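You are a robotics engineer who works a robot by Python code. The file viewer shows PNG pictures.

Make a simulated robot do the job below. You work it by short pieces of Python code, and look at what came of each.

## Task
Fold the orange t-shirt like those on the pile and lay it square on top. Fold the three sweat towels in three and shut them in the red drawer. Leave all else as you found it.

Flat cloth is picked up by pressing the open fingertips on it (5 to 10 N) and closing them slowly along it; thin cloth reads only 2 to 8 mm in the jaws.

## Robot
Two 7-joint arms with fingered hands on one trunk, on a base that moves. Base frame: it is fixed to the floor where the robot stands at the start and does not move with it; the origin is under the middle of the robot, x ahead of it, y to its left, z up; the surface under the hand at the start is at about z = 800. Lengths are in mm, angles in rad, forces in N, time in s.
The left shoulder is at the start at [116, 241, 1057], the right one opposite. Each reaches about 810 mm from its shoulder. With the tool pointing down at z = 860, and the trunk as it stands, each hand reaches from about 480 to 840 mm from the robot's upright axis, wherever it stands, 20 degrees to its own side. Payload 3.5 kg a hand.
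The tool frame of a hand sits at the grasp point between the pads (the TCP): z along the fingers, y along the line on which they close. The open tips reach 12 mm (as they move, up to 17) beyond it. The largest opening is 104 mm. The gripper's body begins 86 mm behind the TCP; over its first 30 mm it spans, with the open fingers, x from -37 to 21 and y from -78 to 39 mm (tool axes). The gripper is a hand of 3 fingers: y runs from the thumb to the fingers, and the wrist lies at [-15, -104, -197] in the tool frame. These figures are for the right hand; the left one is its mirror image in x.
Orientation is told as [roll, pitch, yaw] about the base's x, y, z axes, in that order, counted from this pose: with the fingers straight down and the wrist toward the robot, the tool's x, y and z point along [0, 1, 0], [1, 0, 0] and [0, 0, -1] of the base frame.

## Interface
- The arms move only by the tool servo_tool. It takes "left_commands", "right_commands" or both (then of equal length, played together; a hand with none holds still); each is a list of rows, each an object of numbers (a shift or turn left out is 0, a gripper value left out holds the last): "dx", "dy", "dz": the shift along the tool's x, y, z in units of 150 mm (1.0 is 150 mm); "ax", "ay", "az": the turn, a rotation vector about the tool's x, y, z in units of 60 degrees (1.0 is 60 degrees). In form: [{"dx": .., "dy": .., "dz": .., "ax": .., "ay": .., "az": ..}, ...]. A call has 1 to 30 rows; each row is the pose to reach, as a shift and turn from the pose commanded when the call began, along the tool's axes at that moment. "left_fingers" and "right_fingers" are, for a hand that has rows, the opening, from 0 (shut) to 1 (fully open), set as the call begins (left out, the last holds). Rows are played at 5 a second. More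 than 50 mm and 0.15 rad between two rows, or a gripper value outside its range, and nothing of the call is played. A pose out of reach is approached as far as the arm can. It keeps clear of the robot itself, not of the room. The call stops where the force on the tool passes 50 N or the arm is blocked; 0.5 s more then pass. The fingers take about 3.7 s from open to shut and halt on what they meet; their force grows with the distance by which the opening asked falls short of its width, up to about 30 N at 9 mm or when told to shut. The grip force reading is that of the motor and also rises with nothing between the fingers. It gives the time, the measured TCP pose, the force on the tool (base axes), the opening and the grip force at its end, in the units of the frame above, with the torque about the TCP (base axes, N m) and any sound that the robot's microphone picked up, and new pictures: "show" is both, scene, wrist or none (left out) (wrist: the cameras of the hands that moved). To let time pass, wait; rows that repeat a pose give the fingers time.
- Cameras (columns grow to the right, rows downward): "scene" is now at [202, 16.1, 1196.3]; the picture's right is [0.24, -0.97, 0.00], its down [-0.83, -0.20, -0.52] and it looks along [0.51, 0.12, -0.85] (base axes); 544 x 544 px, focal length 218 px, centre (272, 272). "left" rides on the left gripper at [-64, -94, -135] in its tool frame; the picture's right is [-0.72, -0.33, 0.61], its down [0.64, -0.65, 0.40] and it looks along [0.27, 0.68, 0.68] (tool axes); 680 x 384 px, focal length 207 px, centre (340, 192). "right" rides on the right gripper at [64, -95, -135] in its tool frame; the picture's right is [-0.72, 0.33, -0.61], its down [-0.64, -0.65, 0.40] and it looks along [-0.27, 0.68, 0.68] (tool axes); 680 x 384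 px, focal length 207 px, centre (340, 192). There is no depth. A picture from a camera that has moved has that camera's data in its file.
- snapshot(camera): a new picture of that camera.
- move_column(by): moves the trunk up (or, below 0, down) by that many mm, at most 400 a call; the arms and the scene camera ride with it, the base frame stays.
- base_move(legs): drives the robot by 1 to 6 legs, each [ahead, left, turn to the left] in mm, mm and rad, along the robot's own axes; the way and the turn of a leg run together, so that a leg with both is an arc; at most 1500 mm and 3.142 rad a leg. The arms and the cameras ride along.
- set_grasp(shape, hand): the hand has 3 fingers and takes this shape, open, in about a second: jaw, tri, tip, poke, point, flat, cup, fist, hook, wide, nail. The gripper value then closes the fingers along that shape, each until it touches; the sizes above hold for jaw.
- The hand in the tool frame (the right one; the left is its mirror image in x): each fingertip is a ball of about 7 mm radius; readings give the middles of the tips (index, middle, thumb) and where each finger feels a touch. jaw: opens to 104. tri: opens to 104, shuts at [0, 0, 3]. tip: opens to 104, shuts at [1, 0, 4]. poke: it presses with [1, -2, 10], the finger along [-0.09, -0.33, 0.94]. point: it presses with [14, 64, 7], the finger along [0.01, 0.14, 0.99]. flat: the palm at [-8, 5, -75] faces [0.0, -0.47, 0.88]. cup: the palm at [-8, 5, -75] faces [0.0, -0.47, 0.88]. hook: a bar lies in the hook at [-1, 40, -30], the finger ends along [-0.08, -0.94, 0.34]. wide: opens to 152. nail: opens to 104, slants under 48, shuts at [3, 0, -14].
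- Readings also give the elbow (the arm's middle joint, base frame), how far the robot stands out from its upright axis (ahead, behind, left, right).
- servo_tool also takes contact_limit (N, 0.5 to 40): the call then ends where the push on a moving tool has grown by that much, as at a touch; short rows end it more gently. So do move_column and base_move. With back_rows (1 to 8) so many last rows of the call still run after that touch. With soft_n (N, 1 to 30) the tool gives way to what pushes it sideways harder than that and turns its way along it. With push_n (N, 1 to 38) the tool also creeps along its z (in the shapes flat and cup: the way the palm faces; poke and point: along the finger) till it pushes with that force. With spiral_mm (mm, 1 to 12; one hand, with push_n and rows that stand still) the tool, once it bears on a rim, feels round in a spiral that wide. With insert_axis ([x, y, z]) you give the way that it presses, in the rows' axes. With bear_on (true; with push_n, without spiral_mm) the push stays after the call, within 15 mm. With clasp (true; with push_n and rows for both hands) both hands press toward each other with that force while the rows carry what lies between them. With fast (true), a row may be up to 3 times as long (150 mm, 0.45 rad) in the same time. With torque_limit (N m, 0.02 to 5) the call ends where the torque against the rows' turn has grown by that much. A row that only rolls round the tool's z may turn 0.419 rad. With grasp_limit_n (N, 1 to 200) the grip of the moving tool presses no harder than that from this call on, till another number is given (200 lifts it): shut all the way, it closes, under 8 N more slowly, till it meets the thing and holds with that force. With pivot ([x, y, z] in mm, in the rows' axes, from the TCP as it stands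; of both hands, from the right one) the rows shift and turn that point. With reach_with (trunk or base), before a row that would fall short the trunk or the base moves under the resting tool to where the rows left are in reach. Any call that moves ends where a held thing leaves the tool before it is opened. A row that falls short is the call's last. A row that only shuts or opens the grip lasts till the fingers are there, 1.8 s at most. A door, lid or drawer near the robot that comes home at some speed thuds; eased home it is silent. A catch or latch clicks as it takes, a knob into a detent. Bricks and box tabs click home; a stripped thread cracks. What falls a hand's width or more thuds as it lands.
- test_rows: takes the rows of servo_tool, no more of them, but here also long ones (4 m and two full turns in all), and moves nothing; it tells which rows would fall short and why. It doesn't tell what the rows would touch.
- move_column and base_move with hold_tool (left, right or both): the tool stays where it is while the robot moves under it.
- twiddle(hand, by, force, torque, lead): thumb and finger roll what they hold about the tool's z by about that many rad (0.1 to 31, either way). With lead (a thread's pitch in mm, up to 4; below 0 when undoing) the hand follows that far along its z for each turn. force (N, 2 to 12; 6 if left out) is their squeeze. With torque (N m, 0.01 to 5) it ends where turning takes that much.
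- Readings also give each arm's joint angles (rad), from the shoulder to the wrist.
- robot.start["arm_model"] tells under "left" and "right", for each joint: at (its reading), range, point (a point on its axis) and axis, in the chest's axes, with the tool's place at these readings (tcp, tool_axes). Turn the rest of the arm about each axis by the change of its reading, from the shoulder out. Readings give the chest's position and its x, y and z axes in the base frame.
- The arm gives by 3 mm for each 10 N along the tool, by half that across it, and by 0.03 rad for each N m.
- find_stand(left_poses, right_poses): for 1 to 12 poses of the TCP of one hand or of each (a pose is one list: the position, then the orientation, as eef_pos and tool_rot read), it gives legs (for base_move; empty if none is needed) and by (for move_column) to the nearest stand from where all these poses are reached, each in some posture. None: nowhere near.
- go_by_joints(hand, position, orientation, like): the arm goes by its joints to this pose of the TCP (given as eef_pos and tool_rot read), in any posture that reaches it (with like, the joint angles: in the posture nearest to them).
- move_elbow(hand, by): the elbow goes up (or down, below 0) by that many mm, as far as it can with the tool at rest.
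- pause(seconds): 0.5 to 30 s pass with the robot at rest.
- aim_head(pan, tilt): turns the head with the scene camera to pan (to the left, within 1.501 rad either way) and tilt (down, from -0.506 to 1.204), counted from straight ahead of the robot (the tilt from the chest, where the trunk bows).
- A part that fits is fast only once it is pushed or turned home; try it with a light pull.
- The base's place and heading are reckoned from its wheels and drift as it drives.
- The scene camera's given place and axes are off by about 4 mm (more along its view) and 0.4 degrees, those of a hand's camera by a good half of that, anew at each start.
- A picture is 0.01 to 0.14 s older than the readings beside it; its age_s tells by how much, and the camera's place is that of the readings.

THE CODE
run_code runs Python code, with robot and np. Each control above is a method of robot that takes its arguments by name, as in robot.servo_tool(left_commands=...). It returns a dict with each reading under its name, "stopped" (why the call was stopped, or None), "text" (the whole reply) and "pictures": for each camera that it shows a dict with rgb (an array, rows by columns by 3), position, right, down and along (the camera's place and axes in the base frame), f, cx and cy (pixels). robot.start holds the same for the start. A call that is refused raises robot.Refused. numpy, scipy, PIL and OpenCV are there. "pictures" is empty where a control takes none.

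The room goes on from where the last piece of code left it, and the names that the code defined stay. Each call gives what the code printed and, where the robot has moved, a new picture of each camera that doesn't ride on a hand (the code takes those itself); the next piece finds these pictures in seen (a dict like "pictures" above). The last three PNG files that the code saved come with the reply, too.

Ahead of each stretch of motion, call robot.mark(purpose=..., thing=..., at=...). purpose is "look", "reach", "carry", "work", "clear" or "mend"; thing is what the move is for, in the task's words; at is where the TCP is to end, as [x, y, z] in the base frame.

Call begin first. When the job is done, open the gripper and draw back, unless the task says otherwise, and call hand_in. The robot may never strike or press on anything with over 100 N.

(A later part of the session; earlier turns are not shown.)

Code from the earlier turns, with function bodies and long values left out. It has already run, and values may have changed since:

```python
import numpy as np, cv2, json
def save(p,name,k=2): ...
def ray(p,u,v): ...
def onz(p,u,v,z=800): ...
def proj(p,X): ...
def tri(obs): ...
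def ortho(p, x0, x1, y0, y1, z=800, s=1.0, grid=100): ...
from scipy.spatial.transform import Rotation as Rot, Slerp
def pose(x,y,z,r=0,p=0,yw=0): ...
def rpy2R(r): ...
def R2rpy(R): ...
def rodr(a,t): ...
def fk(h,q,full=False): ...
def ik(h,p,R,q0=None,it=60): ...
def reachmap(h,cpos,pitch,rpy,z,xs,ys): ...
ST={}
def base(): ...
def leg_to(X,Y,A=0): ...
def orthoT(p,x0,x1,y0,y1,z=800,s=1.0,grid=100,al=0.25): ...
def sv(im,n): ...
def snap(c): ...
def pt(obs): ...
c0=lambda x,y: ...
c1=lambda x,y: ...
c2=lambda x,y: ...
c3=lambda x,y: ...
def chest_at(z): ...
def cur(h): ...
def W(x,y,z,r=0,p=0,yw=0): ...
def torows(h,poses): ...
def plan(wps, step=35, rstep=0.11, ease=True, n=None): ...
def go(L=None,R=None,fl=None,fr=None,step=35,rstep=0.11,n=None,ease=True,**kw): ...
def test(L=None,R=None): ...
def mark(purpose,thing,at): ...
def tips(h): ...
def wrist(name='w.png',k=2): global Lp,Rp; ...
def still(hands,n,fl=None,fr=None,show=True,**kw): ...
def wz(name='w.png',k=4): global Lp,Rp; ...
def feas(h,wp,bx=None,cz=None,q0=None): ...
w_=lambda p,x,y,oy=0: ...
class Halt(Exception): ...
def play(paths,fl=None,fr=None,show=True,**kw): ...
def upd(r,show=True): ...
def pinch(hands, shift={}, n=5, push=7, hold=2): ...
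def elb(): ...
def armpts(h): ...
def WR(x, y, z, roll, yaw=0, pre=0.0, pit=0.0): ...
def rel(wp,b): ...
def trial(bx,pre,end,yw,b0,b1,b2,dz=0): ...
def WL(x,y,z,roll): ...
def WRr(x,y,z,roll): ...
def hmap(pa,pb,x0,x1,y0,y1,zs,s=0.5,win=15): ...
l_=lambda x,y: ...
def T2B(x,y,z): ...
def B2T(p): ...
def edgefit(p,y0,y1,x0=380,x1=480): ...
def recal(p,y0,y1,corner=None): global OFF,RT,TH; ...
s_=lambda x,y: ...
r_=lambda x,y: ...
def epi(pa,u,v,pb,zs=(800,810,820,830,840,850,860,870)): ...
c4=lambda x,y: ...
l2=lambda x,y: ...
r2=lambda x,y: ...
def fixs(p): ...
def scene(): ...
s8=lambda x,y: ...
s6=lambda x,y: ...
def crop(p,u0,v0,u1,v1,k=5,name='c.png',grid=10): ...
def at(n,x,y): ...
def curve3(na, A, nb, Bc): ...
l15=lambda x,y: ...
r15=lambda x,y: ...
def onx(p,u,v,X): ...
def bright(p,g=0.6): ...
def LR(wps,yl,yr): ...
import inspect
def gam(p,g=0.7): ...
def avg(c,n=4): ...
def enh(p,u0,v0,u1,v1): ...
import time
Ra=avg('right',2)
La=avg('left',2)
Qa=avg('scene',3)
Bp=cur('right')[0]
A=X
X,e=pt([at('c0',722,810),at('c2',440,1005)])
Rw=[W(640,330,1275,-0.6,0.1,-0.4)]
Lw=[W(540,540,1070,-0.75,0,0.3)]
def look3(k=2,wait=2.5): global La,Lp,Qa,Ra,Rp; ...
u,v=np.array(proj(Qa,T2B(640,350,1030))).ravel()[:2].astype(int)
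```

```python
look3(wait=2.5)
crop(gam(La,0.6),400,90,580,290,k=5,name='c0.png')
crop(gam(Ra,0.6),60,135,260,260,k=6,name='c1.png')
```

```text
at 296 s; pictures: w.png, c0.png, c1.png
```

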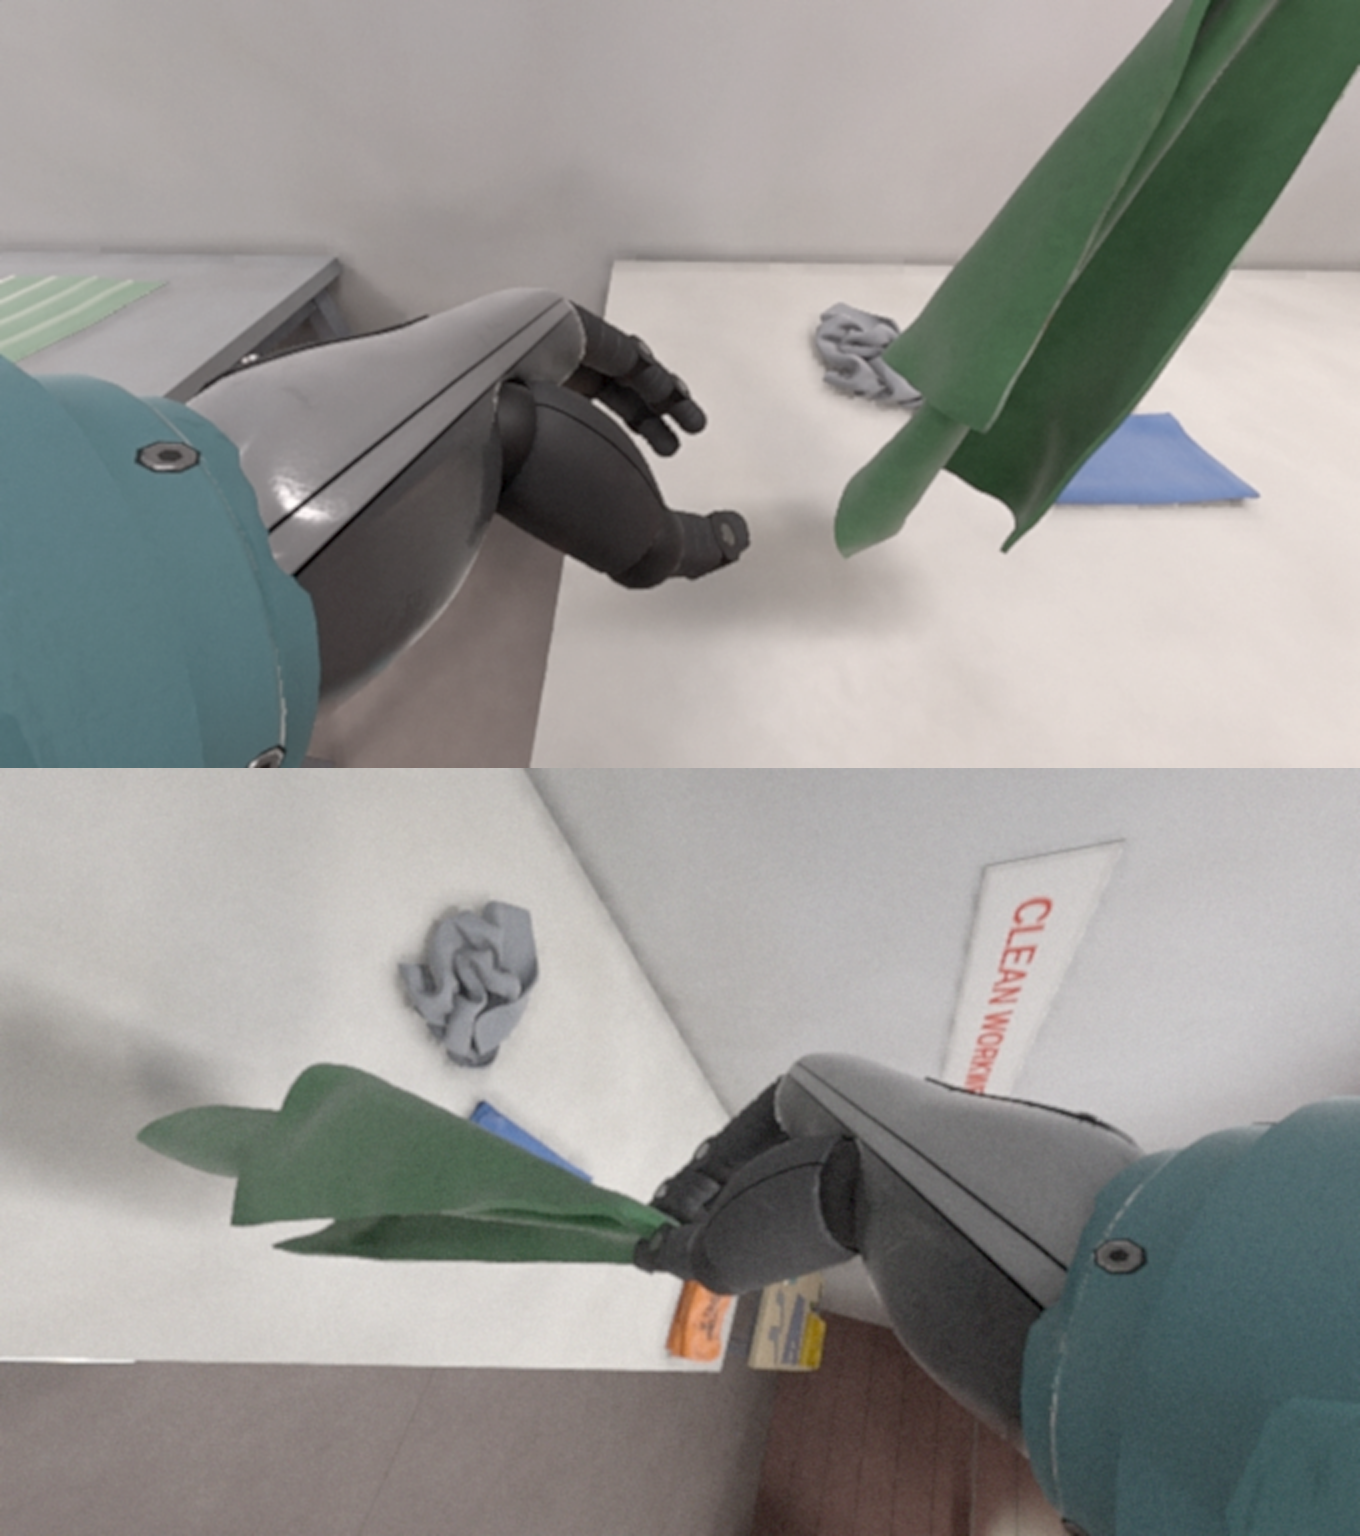

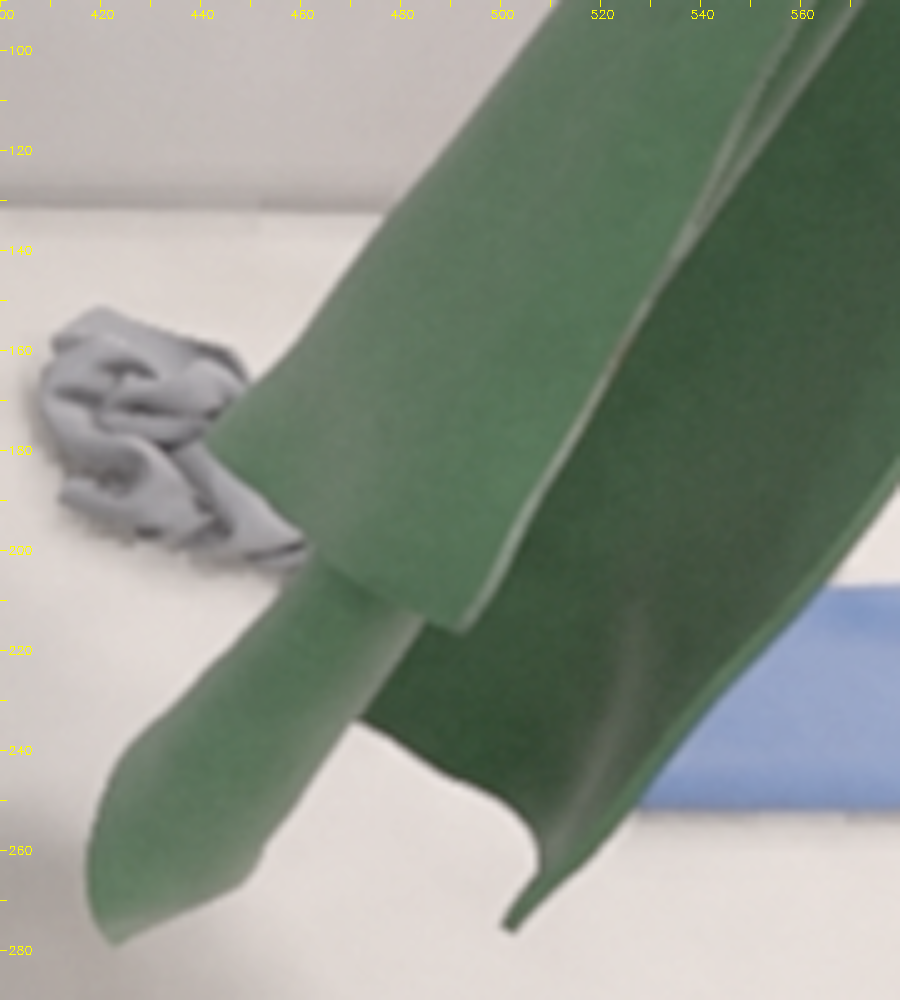

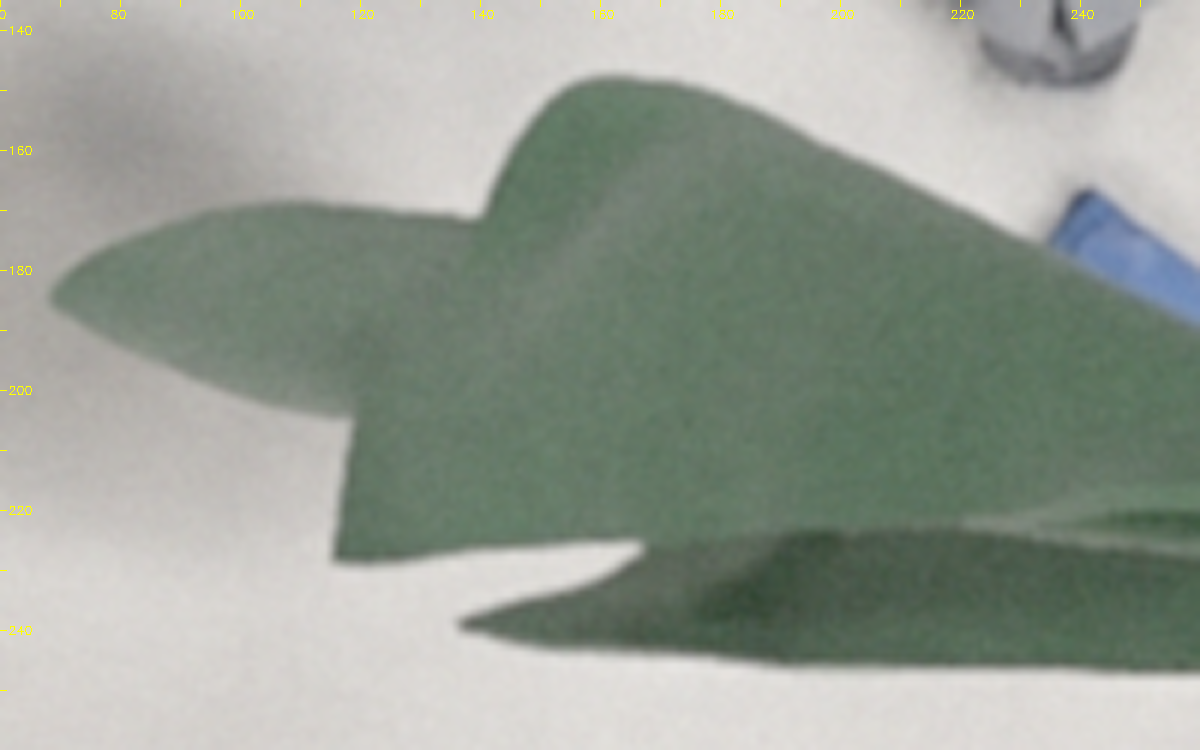

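```python
Bp=cur('right')[0]
X,e=pt([at('c0',461,632),at('c1',334,559)]);print('A',X,e,np.linalg.norm(X-Bp));A=X
print('short',curve3('c0',[(490,575),(530,495),(600,385),(680,240)],'c1',[(334,559),(400,561),(480,548),(640,541),(800,531),(980,520),(1100,487)]))
print('long',curve3('c0',[(420,618),(360,590),(310,552),(260,495),(208,447)],'c1',[(334,559),(354,418),(400,330),(480,220),(520,140),(580,80),(640,78)]))
print('C',pt([at('c0',507,930),at('c1',458,625)]),'opp',pt([at('c0',115,945),at('c1',50,297)]))
print('mid fold',curve3('c0',[(420,625),(355,720),(265,850)],'c1',[(120,345),(200,385),(280,410),(354,418),(600,420)]))
print('back edge',curve3('c0',[(895,490),(760,660),(640,800)],'c1',[(458,625),(540,647),(700,657),(900,665),(1195,670)]))
```

```text
A [ 582.2  375.2 1042.9] [array([-3.2, -0.7]), array([1.8, 2.2])] 244.56648748425496
short [([592.0, 362.0, 1050.0], 0.0), ([597.0, 362.0, 1070.0], 0.0), ([604.0, 357.0, 1094.0], 0.2), ([612.0, 354.0, 1123.0], 0.1)]
long [([586.0, 378.0, 1042.0], 0.2), ([600.0, 382.0, 1037.0], 0.4), ([616.0, 386.0, 1033.0], 0.2), ([642.0, 386.0, 1030.0], 0.0), ([671.0, 387.0, 1023.0], 0.0)]
C (array([564.6, 309.4, 932.6]), [array([-1.7, -0.6]), array([0.7, 1. ])]) opp (array([606.9, 386.2, 839. ]), [array([-4. , -1.8]), array([3.9, 4.1])])
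mid fold [([623.0, 335.0, 998.0], 1.4), ([617.0, 338.0, 960.0], 0.1), ([605.0, 348.0, 904.0], 0.0)]
back edge [([595.0, 283.0, 1074.0], 0.6), ([584.0, 288.0, 1029.0], 0.0), ([574.0, 295.0, 984.0], 0.1)]
at 296 s; pictures: none, as the robot has not moved
```

```python
for r,yw in [(-1.0,1.0),(-1.15,1.0),(-1.0,1.15),(-0.85,1.2)]:
    print(r,yw);test([W(530,450,1065,r+0.15,0,yw-0.3),W(555,380,1056,r,0,yw),W(605,374,1052,r,0,yw)],None)
```

```text
-1.0 1.0
every row is in reach
left fingertips at the last pose, as now bent (base frame): [[713.0, 125.0, 1055.0], [708.0, 133.0, 1041.0], [668.0, 98.0, 1051.0]]
-1.15 1.0
every row is in reach
left fingertips at the last pose, as now bent (base frame): [[713.0, 126.0, 1056.0], [709.0, 131.0, 1041.0], [668.0, 98.0, 1052.0]]
-1.0 1.15
left hand would fall short: row 2, 3 (row 2: the arm would meet the robot's body; short by 12.0 mm and 0.052 rad; the last pose is in reach with the trunk moved by -50.0 mm; with reach_with the robot looks for a place from which the rows are in reach)
left fingertips at the last pose, as now bent (base frame): [[712.0, 129.0, 1055.0], [705.0, 135.0, 1041.0], [670.0, 95.0, 1051.0]]
-0.85 1.2
left hand would fall short: row 3 (row 3: the arm would meet the robot's body; short by 34.0 mm and 0.0 rad; the last pose is in reach with the trunk moved by -50.0 mm; with reach_with the robot looks for a place from which the rows are in reach)
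left fingertips at the last pose, as now bent (base frame): [[711.0, 130.0, 1054.0], [703.0, 137.0, 1042.0], [671.0, 94.0, 1051.0]]
at 296 s; pictures: scene
```

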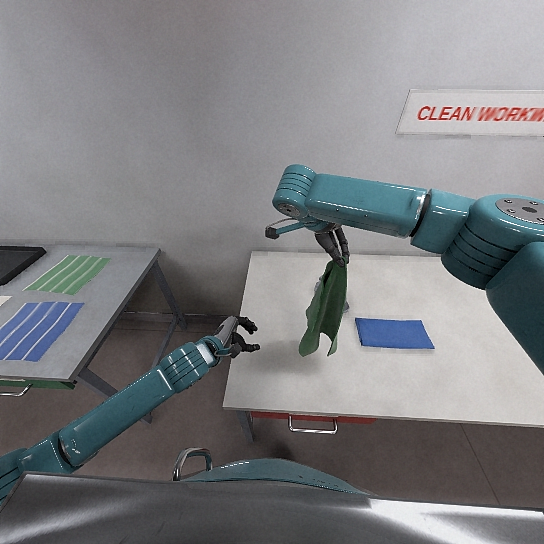

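```python
mark('reach','green sweat towel',(605,374,1052))
go([W(535,450,1065,-0.95,0,0.7),W(558,378,1054,-1.1,0,1.0)],None,step=25)
look3(wait=1)
print(tips('left'))
```

```text
t 299.4 | l [ 557.5  377.1 1054.7] [-1.1   0.01  1.  ] F[-0.3, 1.4, -0.6] gap 38.4 gf 0 | r [ 640.   330.  1275.7] [-0.6   0.11 -0.4 ] F[3.8, -0.5, -0.7] gap 0.0 gf 30 {'stops so far': 1}
[[ 576.38136265  395.96437144 1058.25417446]
 [ 570.34297646  399.79159611 1042.81428315]
 [ 545.38376513  352.70692763 1053.5157673 ]]
at 300 s; pictures: scene, w.png
```

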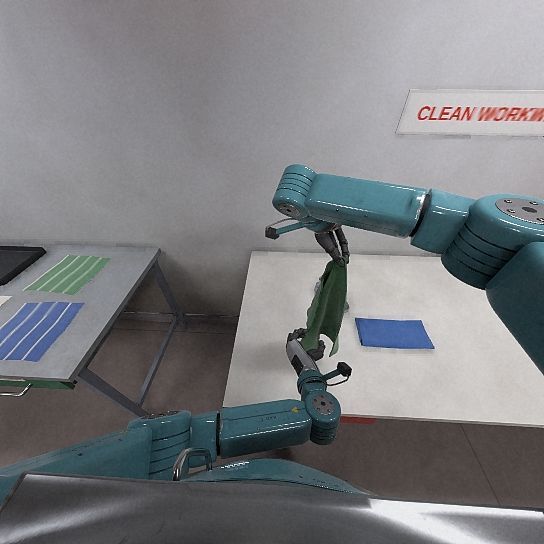

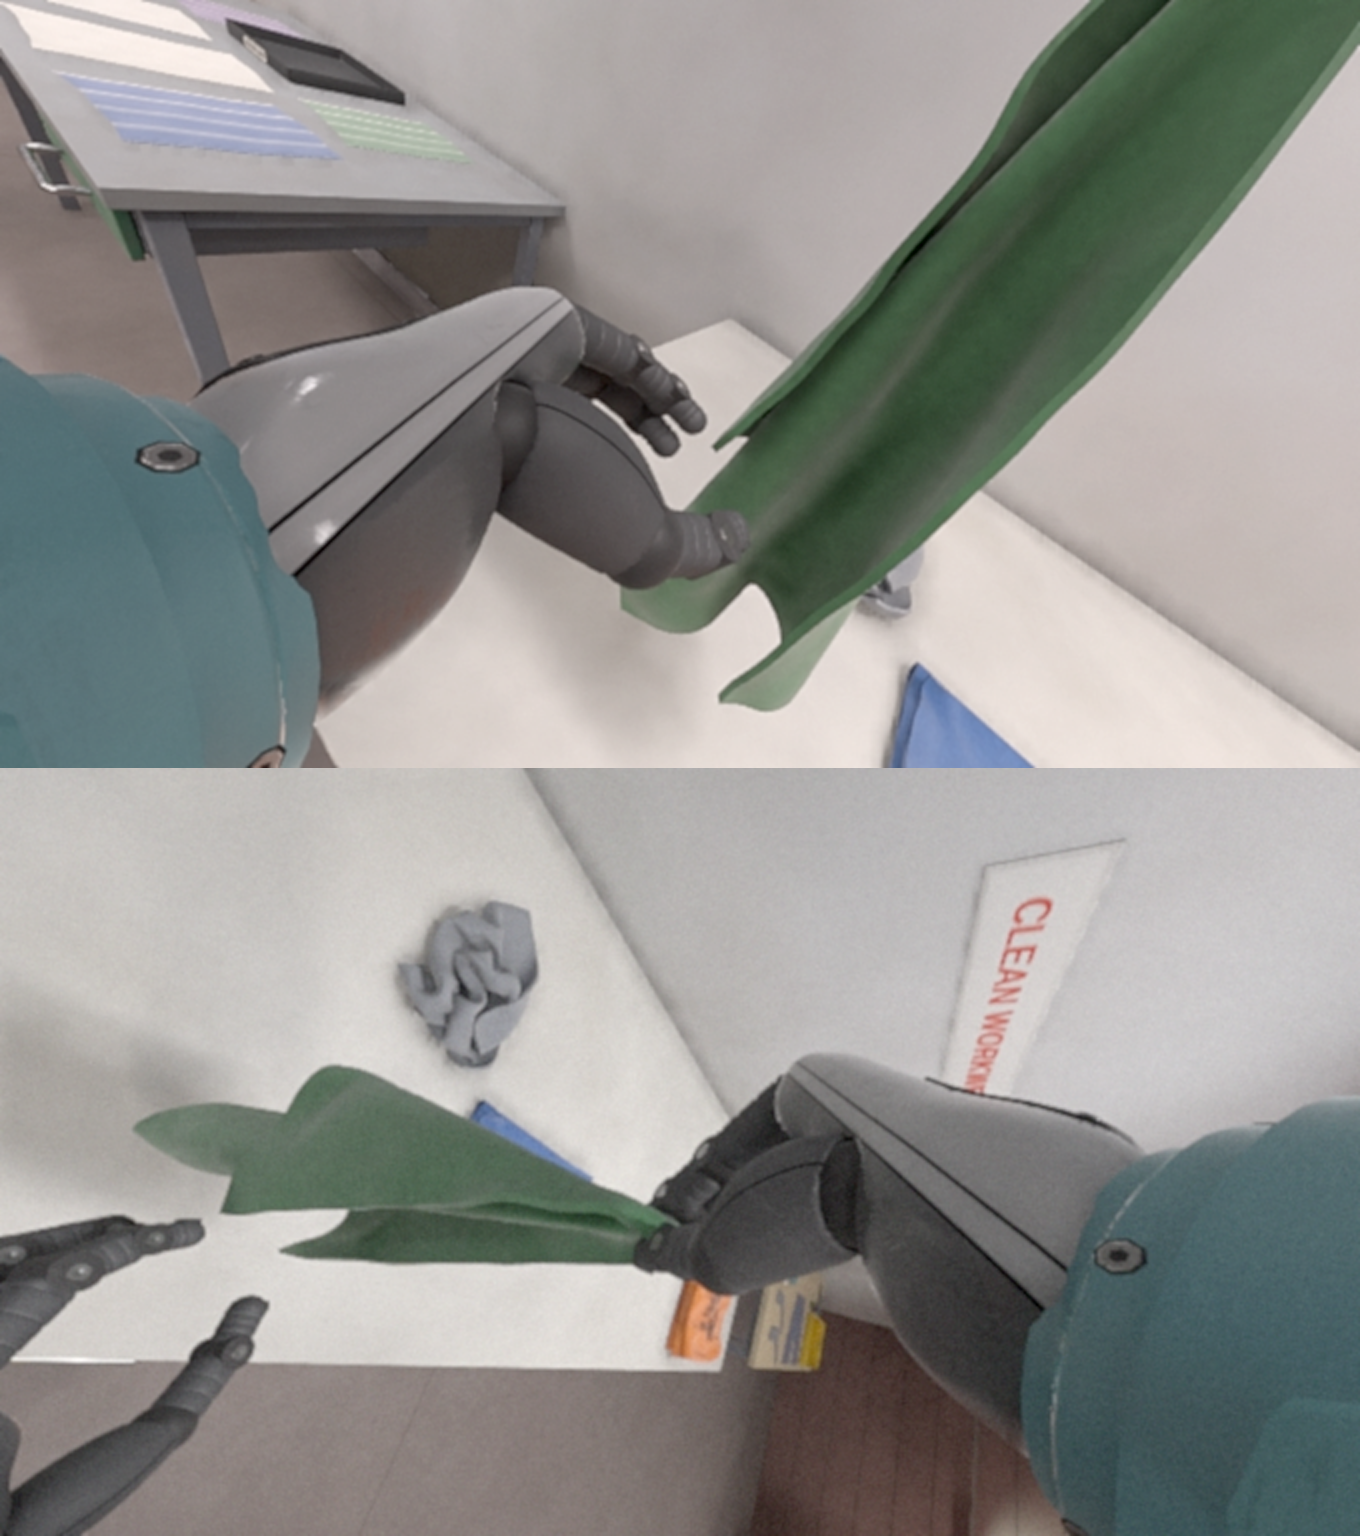

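```python
print('A',pt([l2(715,448),r2(220,1213)]))
print('index',pt([l2(690,417),r2(192,1232)]),'thumb',pt([l2(735,540),r2(255,1310)]))
print('short',pt([l2(800,362),r2(330,1209)]))
ims=[]
for i in range(6):
    a=snap('right');b=snap('left')
    ims.append(np.vstack([cv2.resize(gam(a)['rgb'][190:260,80:160],None,fx=3,fy=3,interpolation=cv2.INTER_CUBIC),cv2.resize(gam(b)['rgb'][180:250,320:400],None,fx=3,fy=3,interpolation=cv2.INTER_CUBIC)]))
sv(np.hstack(ims),'c0.png')
```

```text
A (array([ 588.8,  382.4, 1042.2]), [array([-2.1, -0.5]), array([ 3. , -0.1])])
index (array([ 577.4,  394.7, 1058.2]), [array([0.9, 0.2]), array([-1.4,  0.1])]) thumb (array([ 544.8,  347.2, 1050.9]), [array([-1.4, -0.4]), array([ 1.4, -0.1])])
short (array([ 606.5,  368.8, 1100.4]), [array([3.6, 0.4]), array([-3.8, -0.3])])
at 300 s; pictures: c0.png
```

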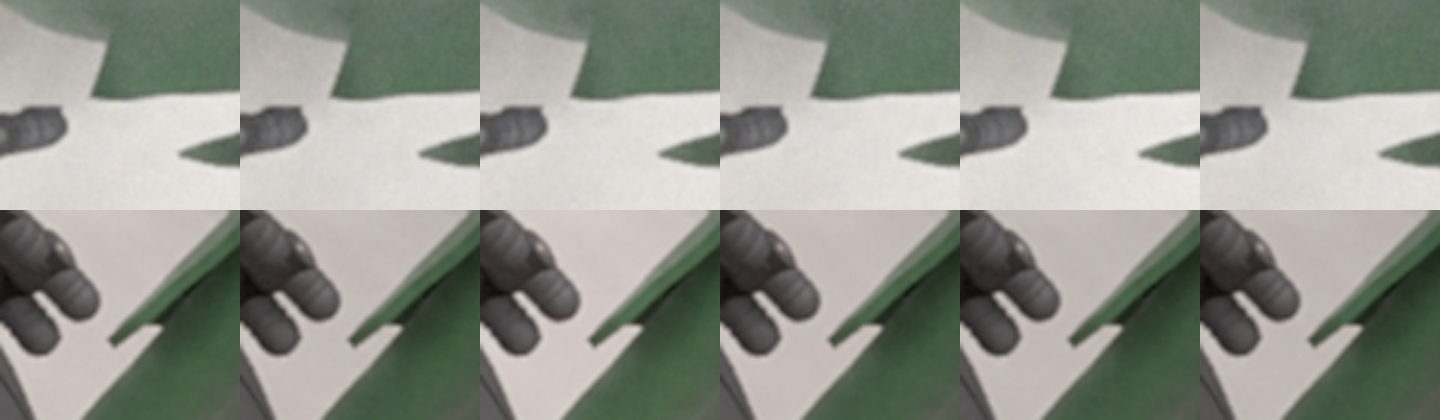

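```python
go([W(585,383,1054,-1.1,0,1.0),W(610,384,1054,-1.1,0,1.0)],None,step=16)
still(['left'],7,fl=0)
wz('w.png')
```

```text
t 301.2 | l [ 610.5  383.6 1053.9] [-1.11  0.    0.99] F[-0.5, 1.5, -0.7] gap 38.4 gf 0 | r [ 640.2  329.9 1276. ] [-0.6   0.11 -0.4 ] F[3.8, -0.6, -0.7] gap 0.0 gf 30 {'stops so far': 1}
t 304.6 | l [ 610.2  383.5 1054.1] [-1.1   0.    0.99] F[-0.3, 1.5, -0.5] gap 0.0 gf 30 | r [ 640.2  329.9 1276. ] [-0.6   0.11 -0.4 ] F[3.9, -0.6, -0.8] gap 0.0 gf 30 {'stops so far': 1}
at 305 s; pictures: scene, w.png
```

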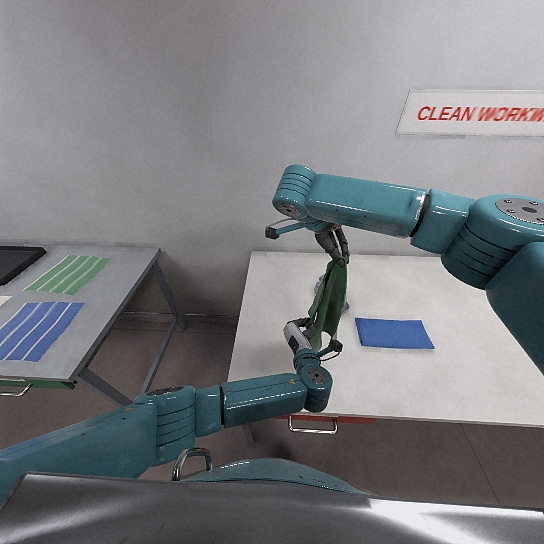

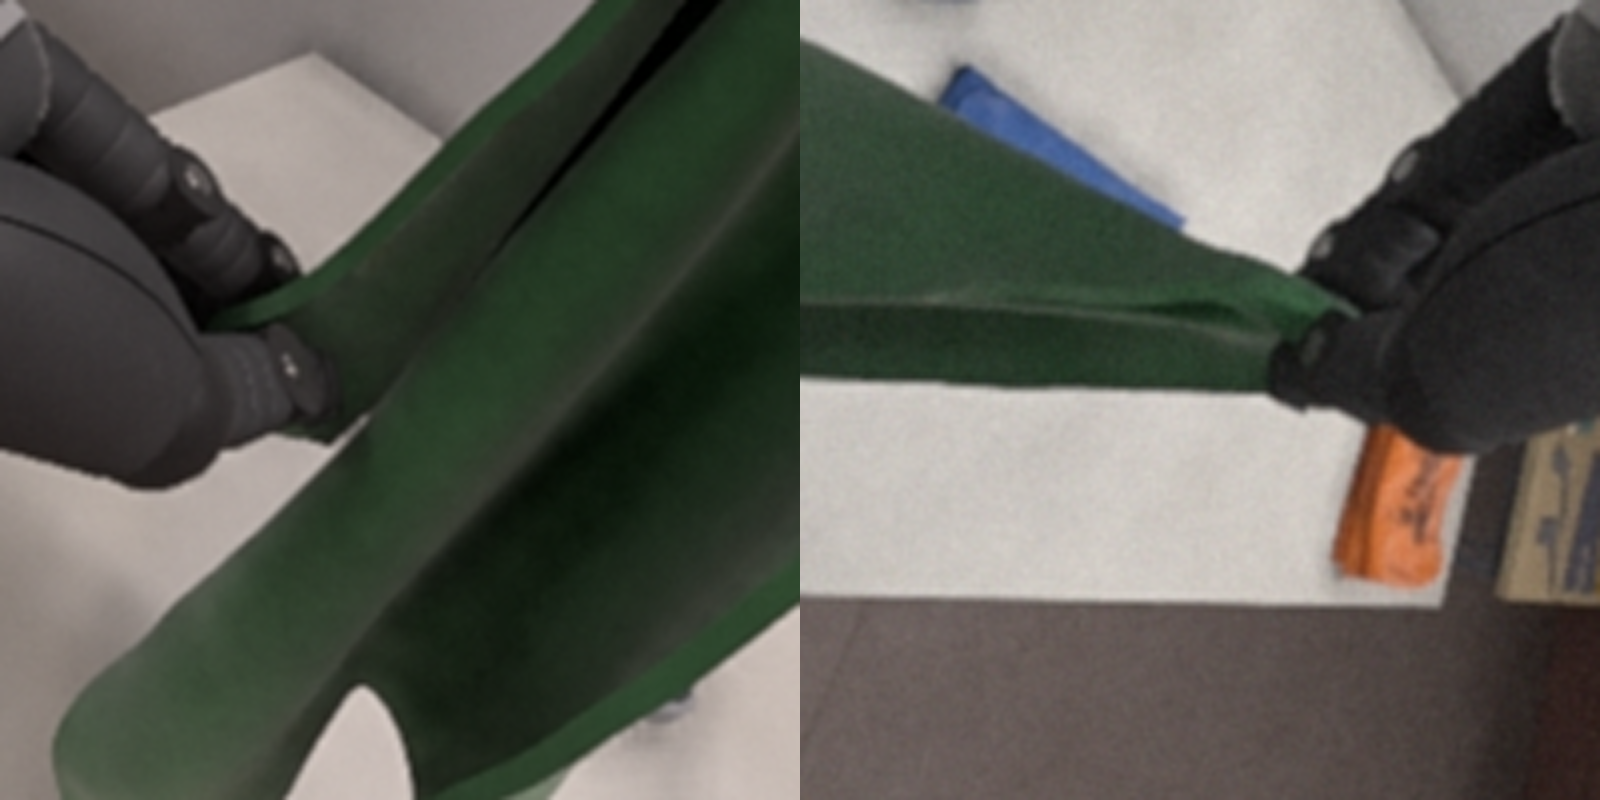

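```python
from scipy.spatial.transform import Slerp
def spread(R1,L1,n=14,d0=None,mid=0.97):
    pr,Rr=cur('right');pl,Rl=cur('left');v0=pl-pr;v1=L1[0]-R1[0];n0,n1=np.linalg.norm(v0),np.linalg.norm(v1)
    om=np.arccos(np.clip(v0@v1/n0/n1,-1,1));Lw=[];Rw=[]
    sr=Slerp([0,1],Rot.from_matrix([Rr,R1[1]]));sl=Slerp([0,1],Rot.from_matrix([Rl,L1[1]]))
    for i in range(1,n+1):
        t=i/n;s=t*t*(3-2*t)*0.6+0.4*t
        u=(np.sin((1-s)*om)*v0/n0+np.sin(s*om)*v1/n1)/np.sin(om)
        d=(n0+(n1-n0)*s)*(1-(1-mid)*np.sin(np.pi*s))
        p=pr+(R1[0]-pr)*s
        Rw.append((p,sr(s).as_matrix()));Lw.append((p+u*d,sl(s).as_matrix()))
    return Lw,Rw
Lw,Rw=spread(W(540,360,1335,0,-0.3,0),W(540,586,1335,0,-0.3,0),n=18)
print(feas('left',Lw));print(feas('right',Rw))
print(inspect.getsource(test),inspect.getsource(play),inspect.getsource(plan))
```

```text
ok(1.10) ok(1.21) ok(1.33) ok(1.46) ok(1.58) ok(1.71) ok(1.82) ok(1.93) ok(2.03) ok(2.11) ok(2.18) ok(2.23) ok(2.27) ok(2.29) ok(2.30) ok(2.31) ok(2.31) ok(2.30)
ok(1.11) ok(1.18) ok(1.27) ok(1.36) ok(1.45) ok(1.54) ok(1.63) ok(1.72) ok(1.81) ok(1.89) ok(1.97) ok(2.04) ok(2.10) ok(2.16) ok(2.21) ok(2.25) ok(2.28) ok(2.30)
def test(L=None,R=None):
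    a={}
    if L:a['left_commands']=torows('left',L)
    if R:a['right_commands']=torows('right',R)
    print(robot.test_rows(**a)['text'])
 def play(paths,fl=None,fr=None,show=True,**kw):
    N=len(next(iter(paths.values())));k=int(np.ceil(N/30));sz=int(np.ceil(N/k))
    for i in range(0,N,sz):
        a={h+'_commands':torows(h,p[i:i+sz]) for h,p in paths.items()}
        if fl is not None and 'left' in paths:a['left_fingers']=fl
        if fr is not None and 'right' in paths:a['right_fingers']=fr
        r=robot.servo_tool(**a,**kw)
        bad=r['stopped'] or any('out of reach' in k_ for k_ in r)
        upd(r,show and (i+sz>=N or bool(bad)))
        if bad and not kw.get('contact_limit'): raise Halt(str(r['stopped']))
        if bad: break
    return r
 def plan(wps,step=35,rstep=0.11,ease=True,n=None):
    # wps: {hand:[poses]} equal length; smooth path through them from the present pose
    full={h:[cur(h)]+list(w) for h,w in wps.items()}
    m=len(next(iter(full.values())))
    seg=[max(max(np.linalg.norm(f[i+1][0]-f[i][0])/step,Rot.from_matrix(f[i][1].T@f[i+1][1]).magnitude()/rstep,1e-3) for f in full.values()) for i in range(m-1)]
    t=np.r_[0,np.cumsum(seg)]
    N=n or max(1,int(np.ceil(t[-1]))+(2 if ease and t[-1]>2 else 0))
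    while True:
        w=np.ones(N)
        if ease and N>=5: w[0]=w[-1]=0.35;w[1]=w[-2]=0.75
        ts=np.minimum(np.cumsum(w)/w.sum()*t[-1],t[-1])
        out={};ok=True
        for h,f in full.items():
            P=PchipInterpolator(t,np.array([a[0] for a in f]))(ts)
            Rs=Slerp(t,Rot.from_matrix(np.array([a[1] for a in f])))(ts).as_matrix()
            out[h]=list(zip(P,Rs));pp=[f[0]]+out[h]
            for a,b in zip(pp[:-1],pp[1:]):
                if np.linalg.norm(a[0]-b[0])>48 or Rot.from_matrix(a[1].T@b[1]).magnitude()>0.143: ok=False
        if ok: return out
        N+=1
at 305 s; pictures: none, as the robot has not moved
```

```python
test(Lw,Rw)
mark('work','green sweat towel',(540,586,1335))
play({'left':Lw,'right':Rw})
look3(wait=2)
print(elb())
```

```text
every row is in reach
left fingertips at the last pose, as now bent (base frame): [[710.0, 330.0, 1333.0], [713.0, 347.0, 1331.0], [701.0, 340.0, 1330.0]]
right fingertips at the last pose, as now bent (base frame): [[628.0, 132.0, 1331.0], [621.0, 117.0, 1331.0], [616.0, 130.0, 1328.0]]
t 310.3 | l [ 539.9  585.6 1335.2] [-0.   -0.3   0.01] F[0.2, -0.1, -0.9] gap 0.0 gf 30 | r [ 539.5  359.3 1334.6] [ 0.   -0.3   0.01] F[-0.5, 1.4, 0.3] gap 0.0 gf 30 {'stops so far': 1}
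left elbow [ 415.  865. 1407.] [1.375, 0.602, -1.185, 2.431, 0.656, -1.937, 1.457]
right elbow [ 401.   65. 1514.] [1.847, 0.689, -1.653, 2.447, 0.836, -1.646, 1.749]
None
at 313 s; pictures: scene, w.png
```

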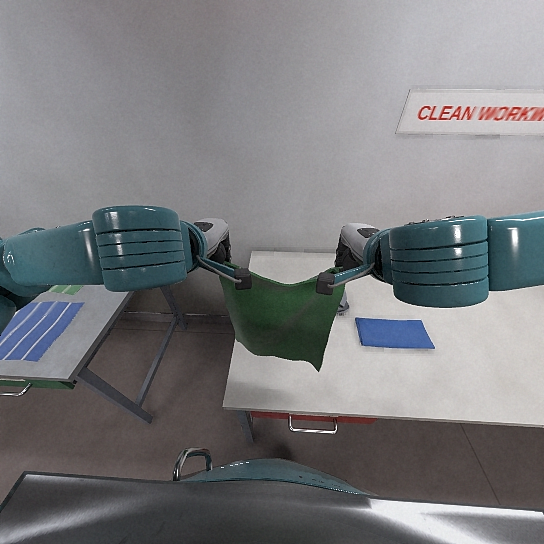

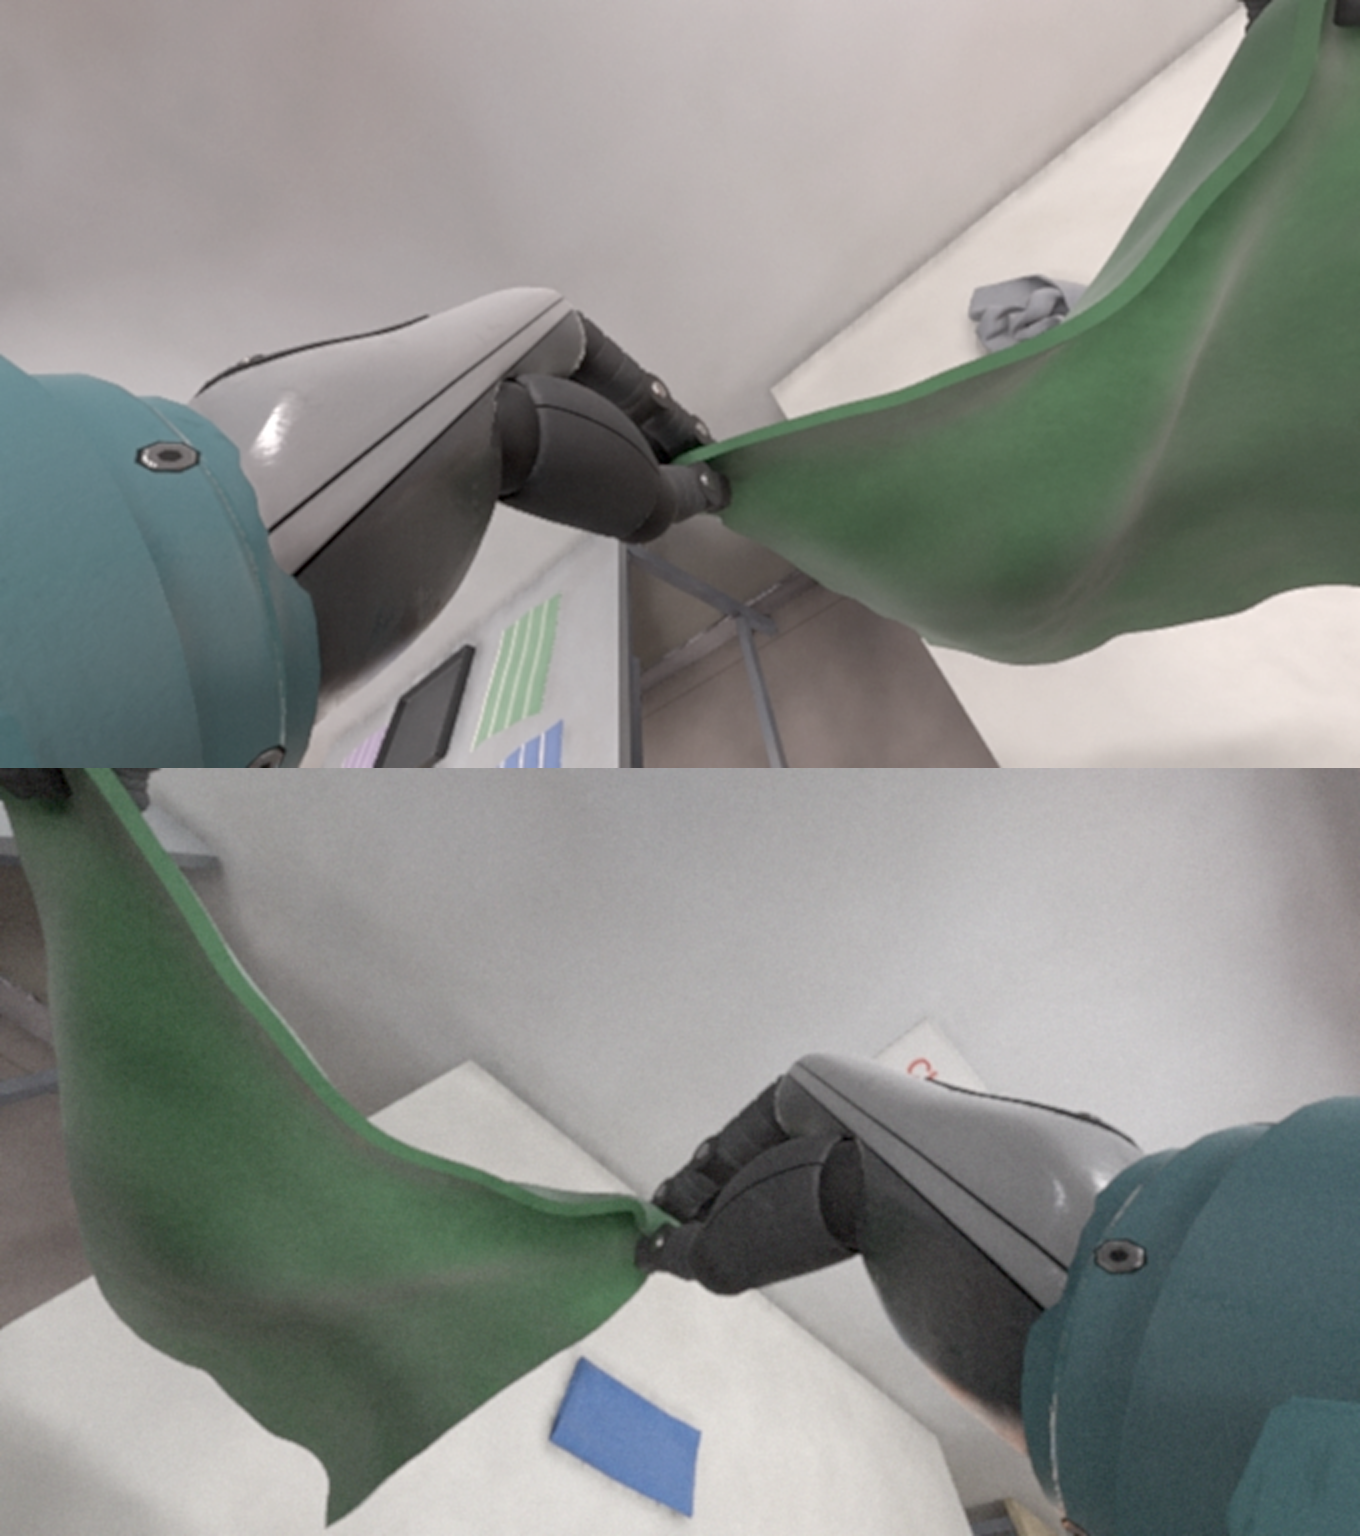

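```python
mark('carry','green sweat towel',(505,-330,1165))
go([W(530,594,1335,0,-0.3,0)],[W(530,352,1335,0,-0.3,0)],n=3)
upd(robot.base_move(legs=[leg_to(110,-330,0)]))
print(base())
look3(wait=1.5)
raw=snap('scene');print(edgefit(Qa,-600,100))
```

```text
t 313.9 | l [ 530.2  594.3 1335.6] [ 0.01 -0.3  -0.  ] F[0.6, -0.9, -0.7] gap 0.0 gf 30 | r [ 530.3  352.6 1335.1] [-0.  -0.3 -0. ] F[-0.3, 1.5, -0.1] gap 0.0 gf 30 {'stops so far': 1}
t 318.7 | l [ 514.5 -221.  1335.4] [ 0.   -0.3  -0.01] F[0.5, -0.4, -0.5] gap 0.0 gf 31 | r [ 514.1 -462.5 1334.7] [ 0.   -0.3  -0.01] F[-0.6, 1.2, 0.1] gap 0.0 gf 30 {'stops so far': 1}
[ 114.49517789 -336.13132261   -0.00024736]
(array([ -0.00900607, 449.21643902]), np.int64(458))
at 320 s; pictures: scene, w.png
```

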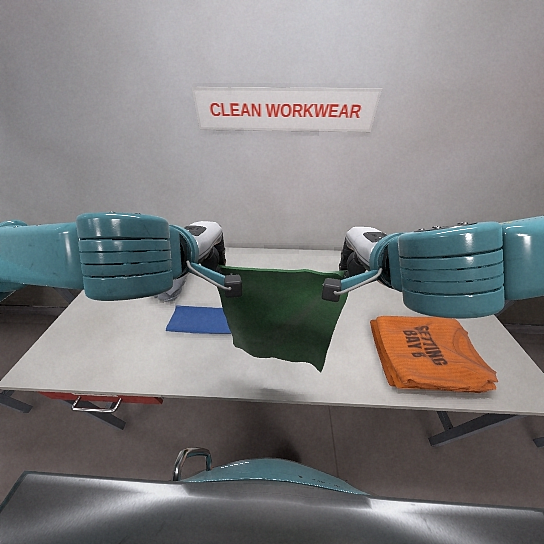

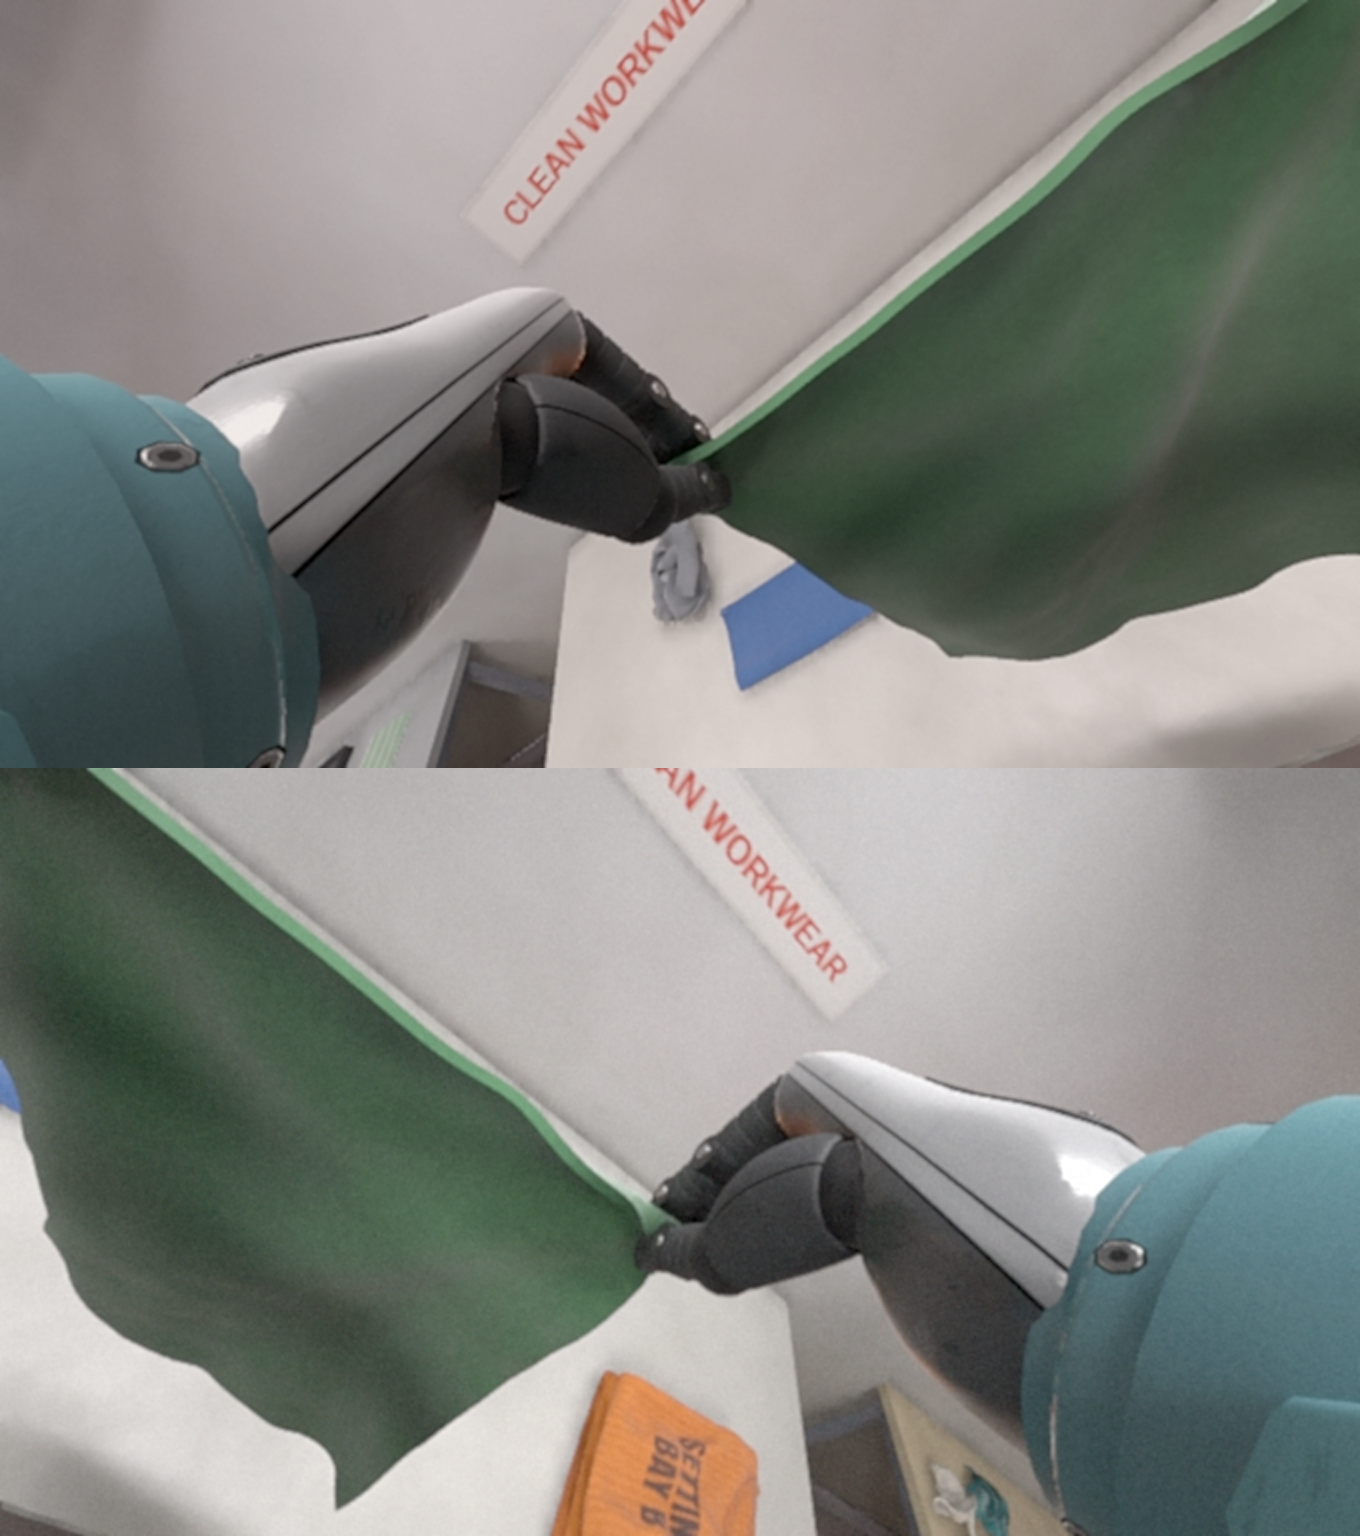

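```python
look3(wait=2)
crop(gam(Qa,0.6),200,255,360,385,k=7,name='c2.png')
sv(orthoT(Qa,400,1000,-1200,250,z=805,s=1.0,grid=50),'o.png')
```

```text
at 320 s; pictures: w.png, c2.png, o.png
```

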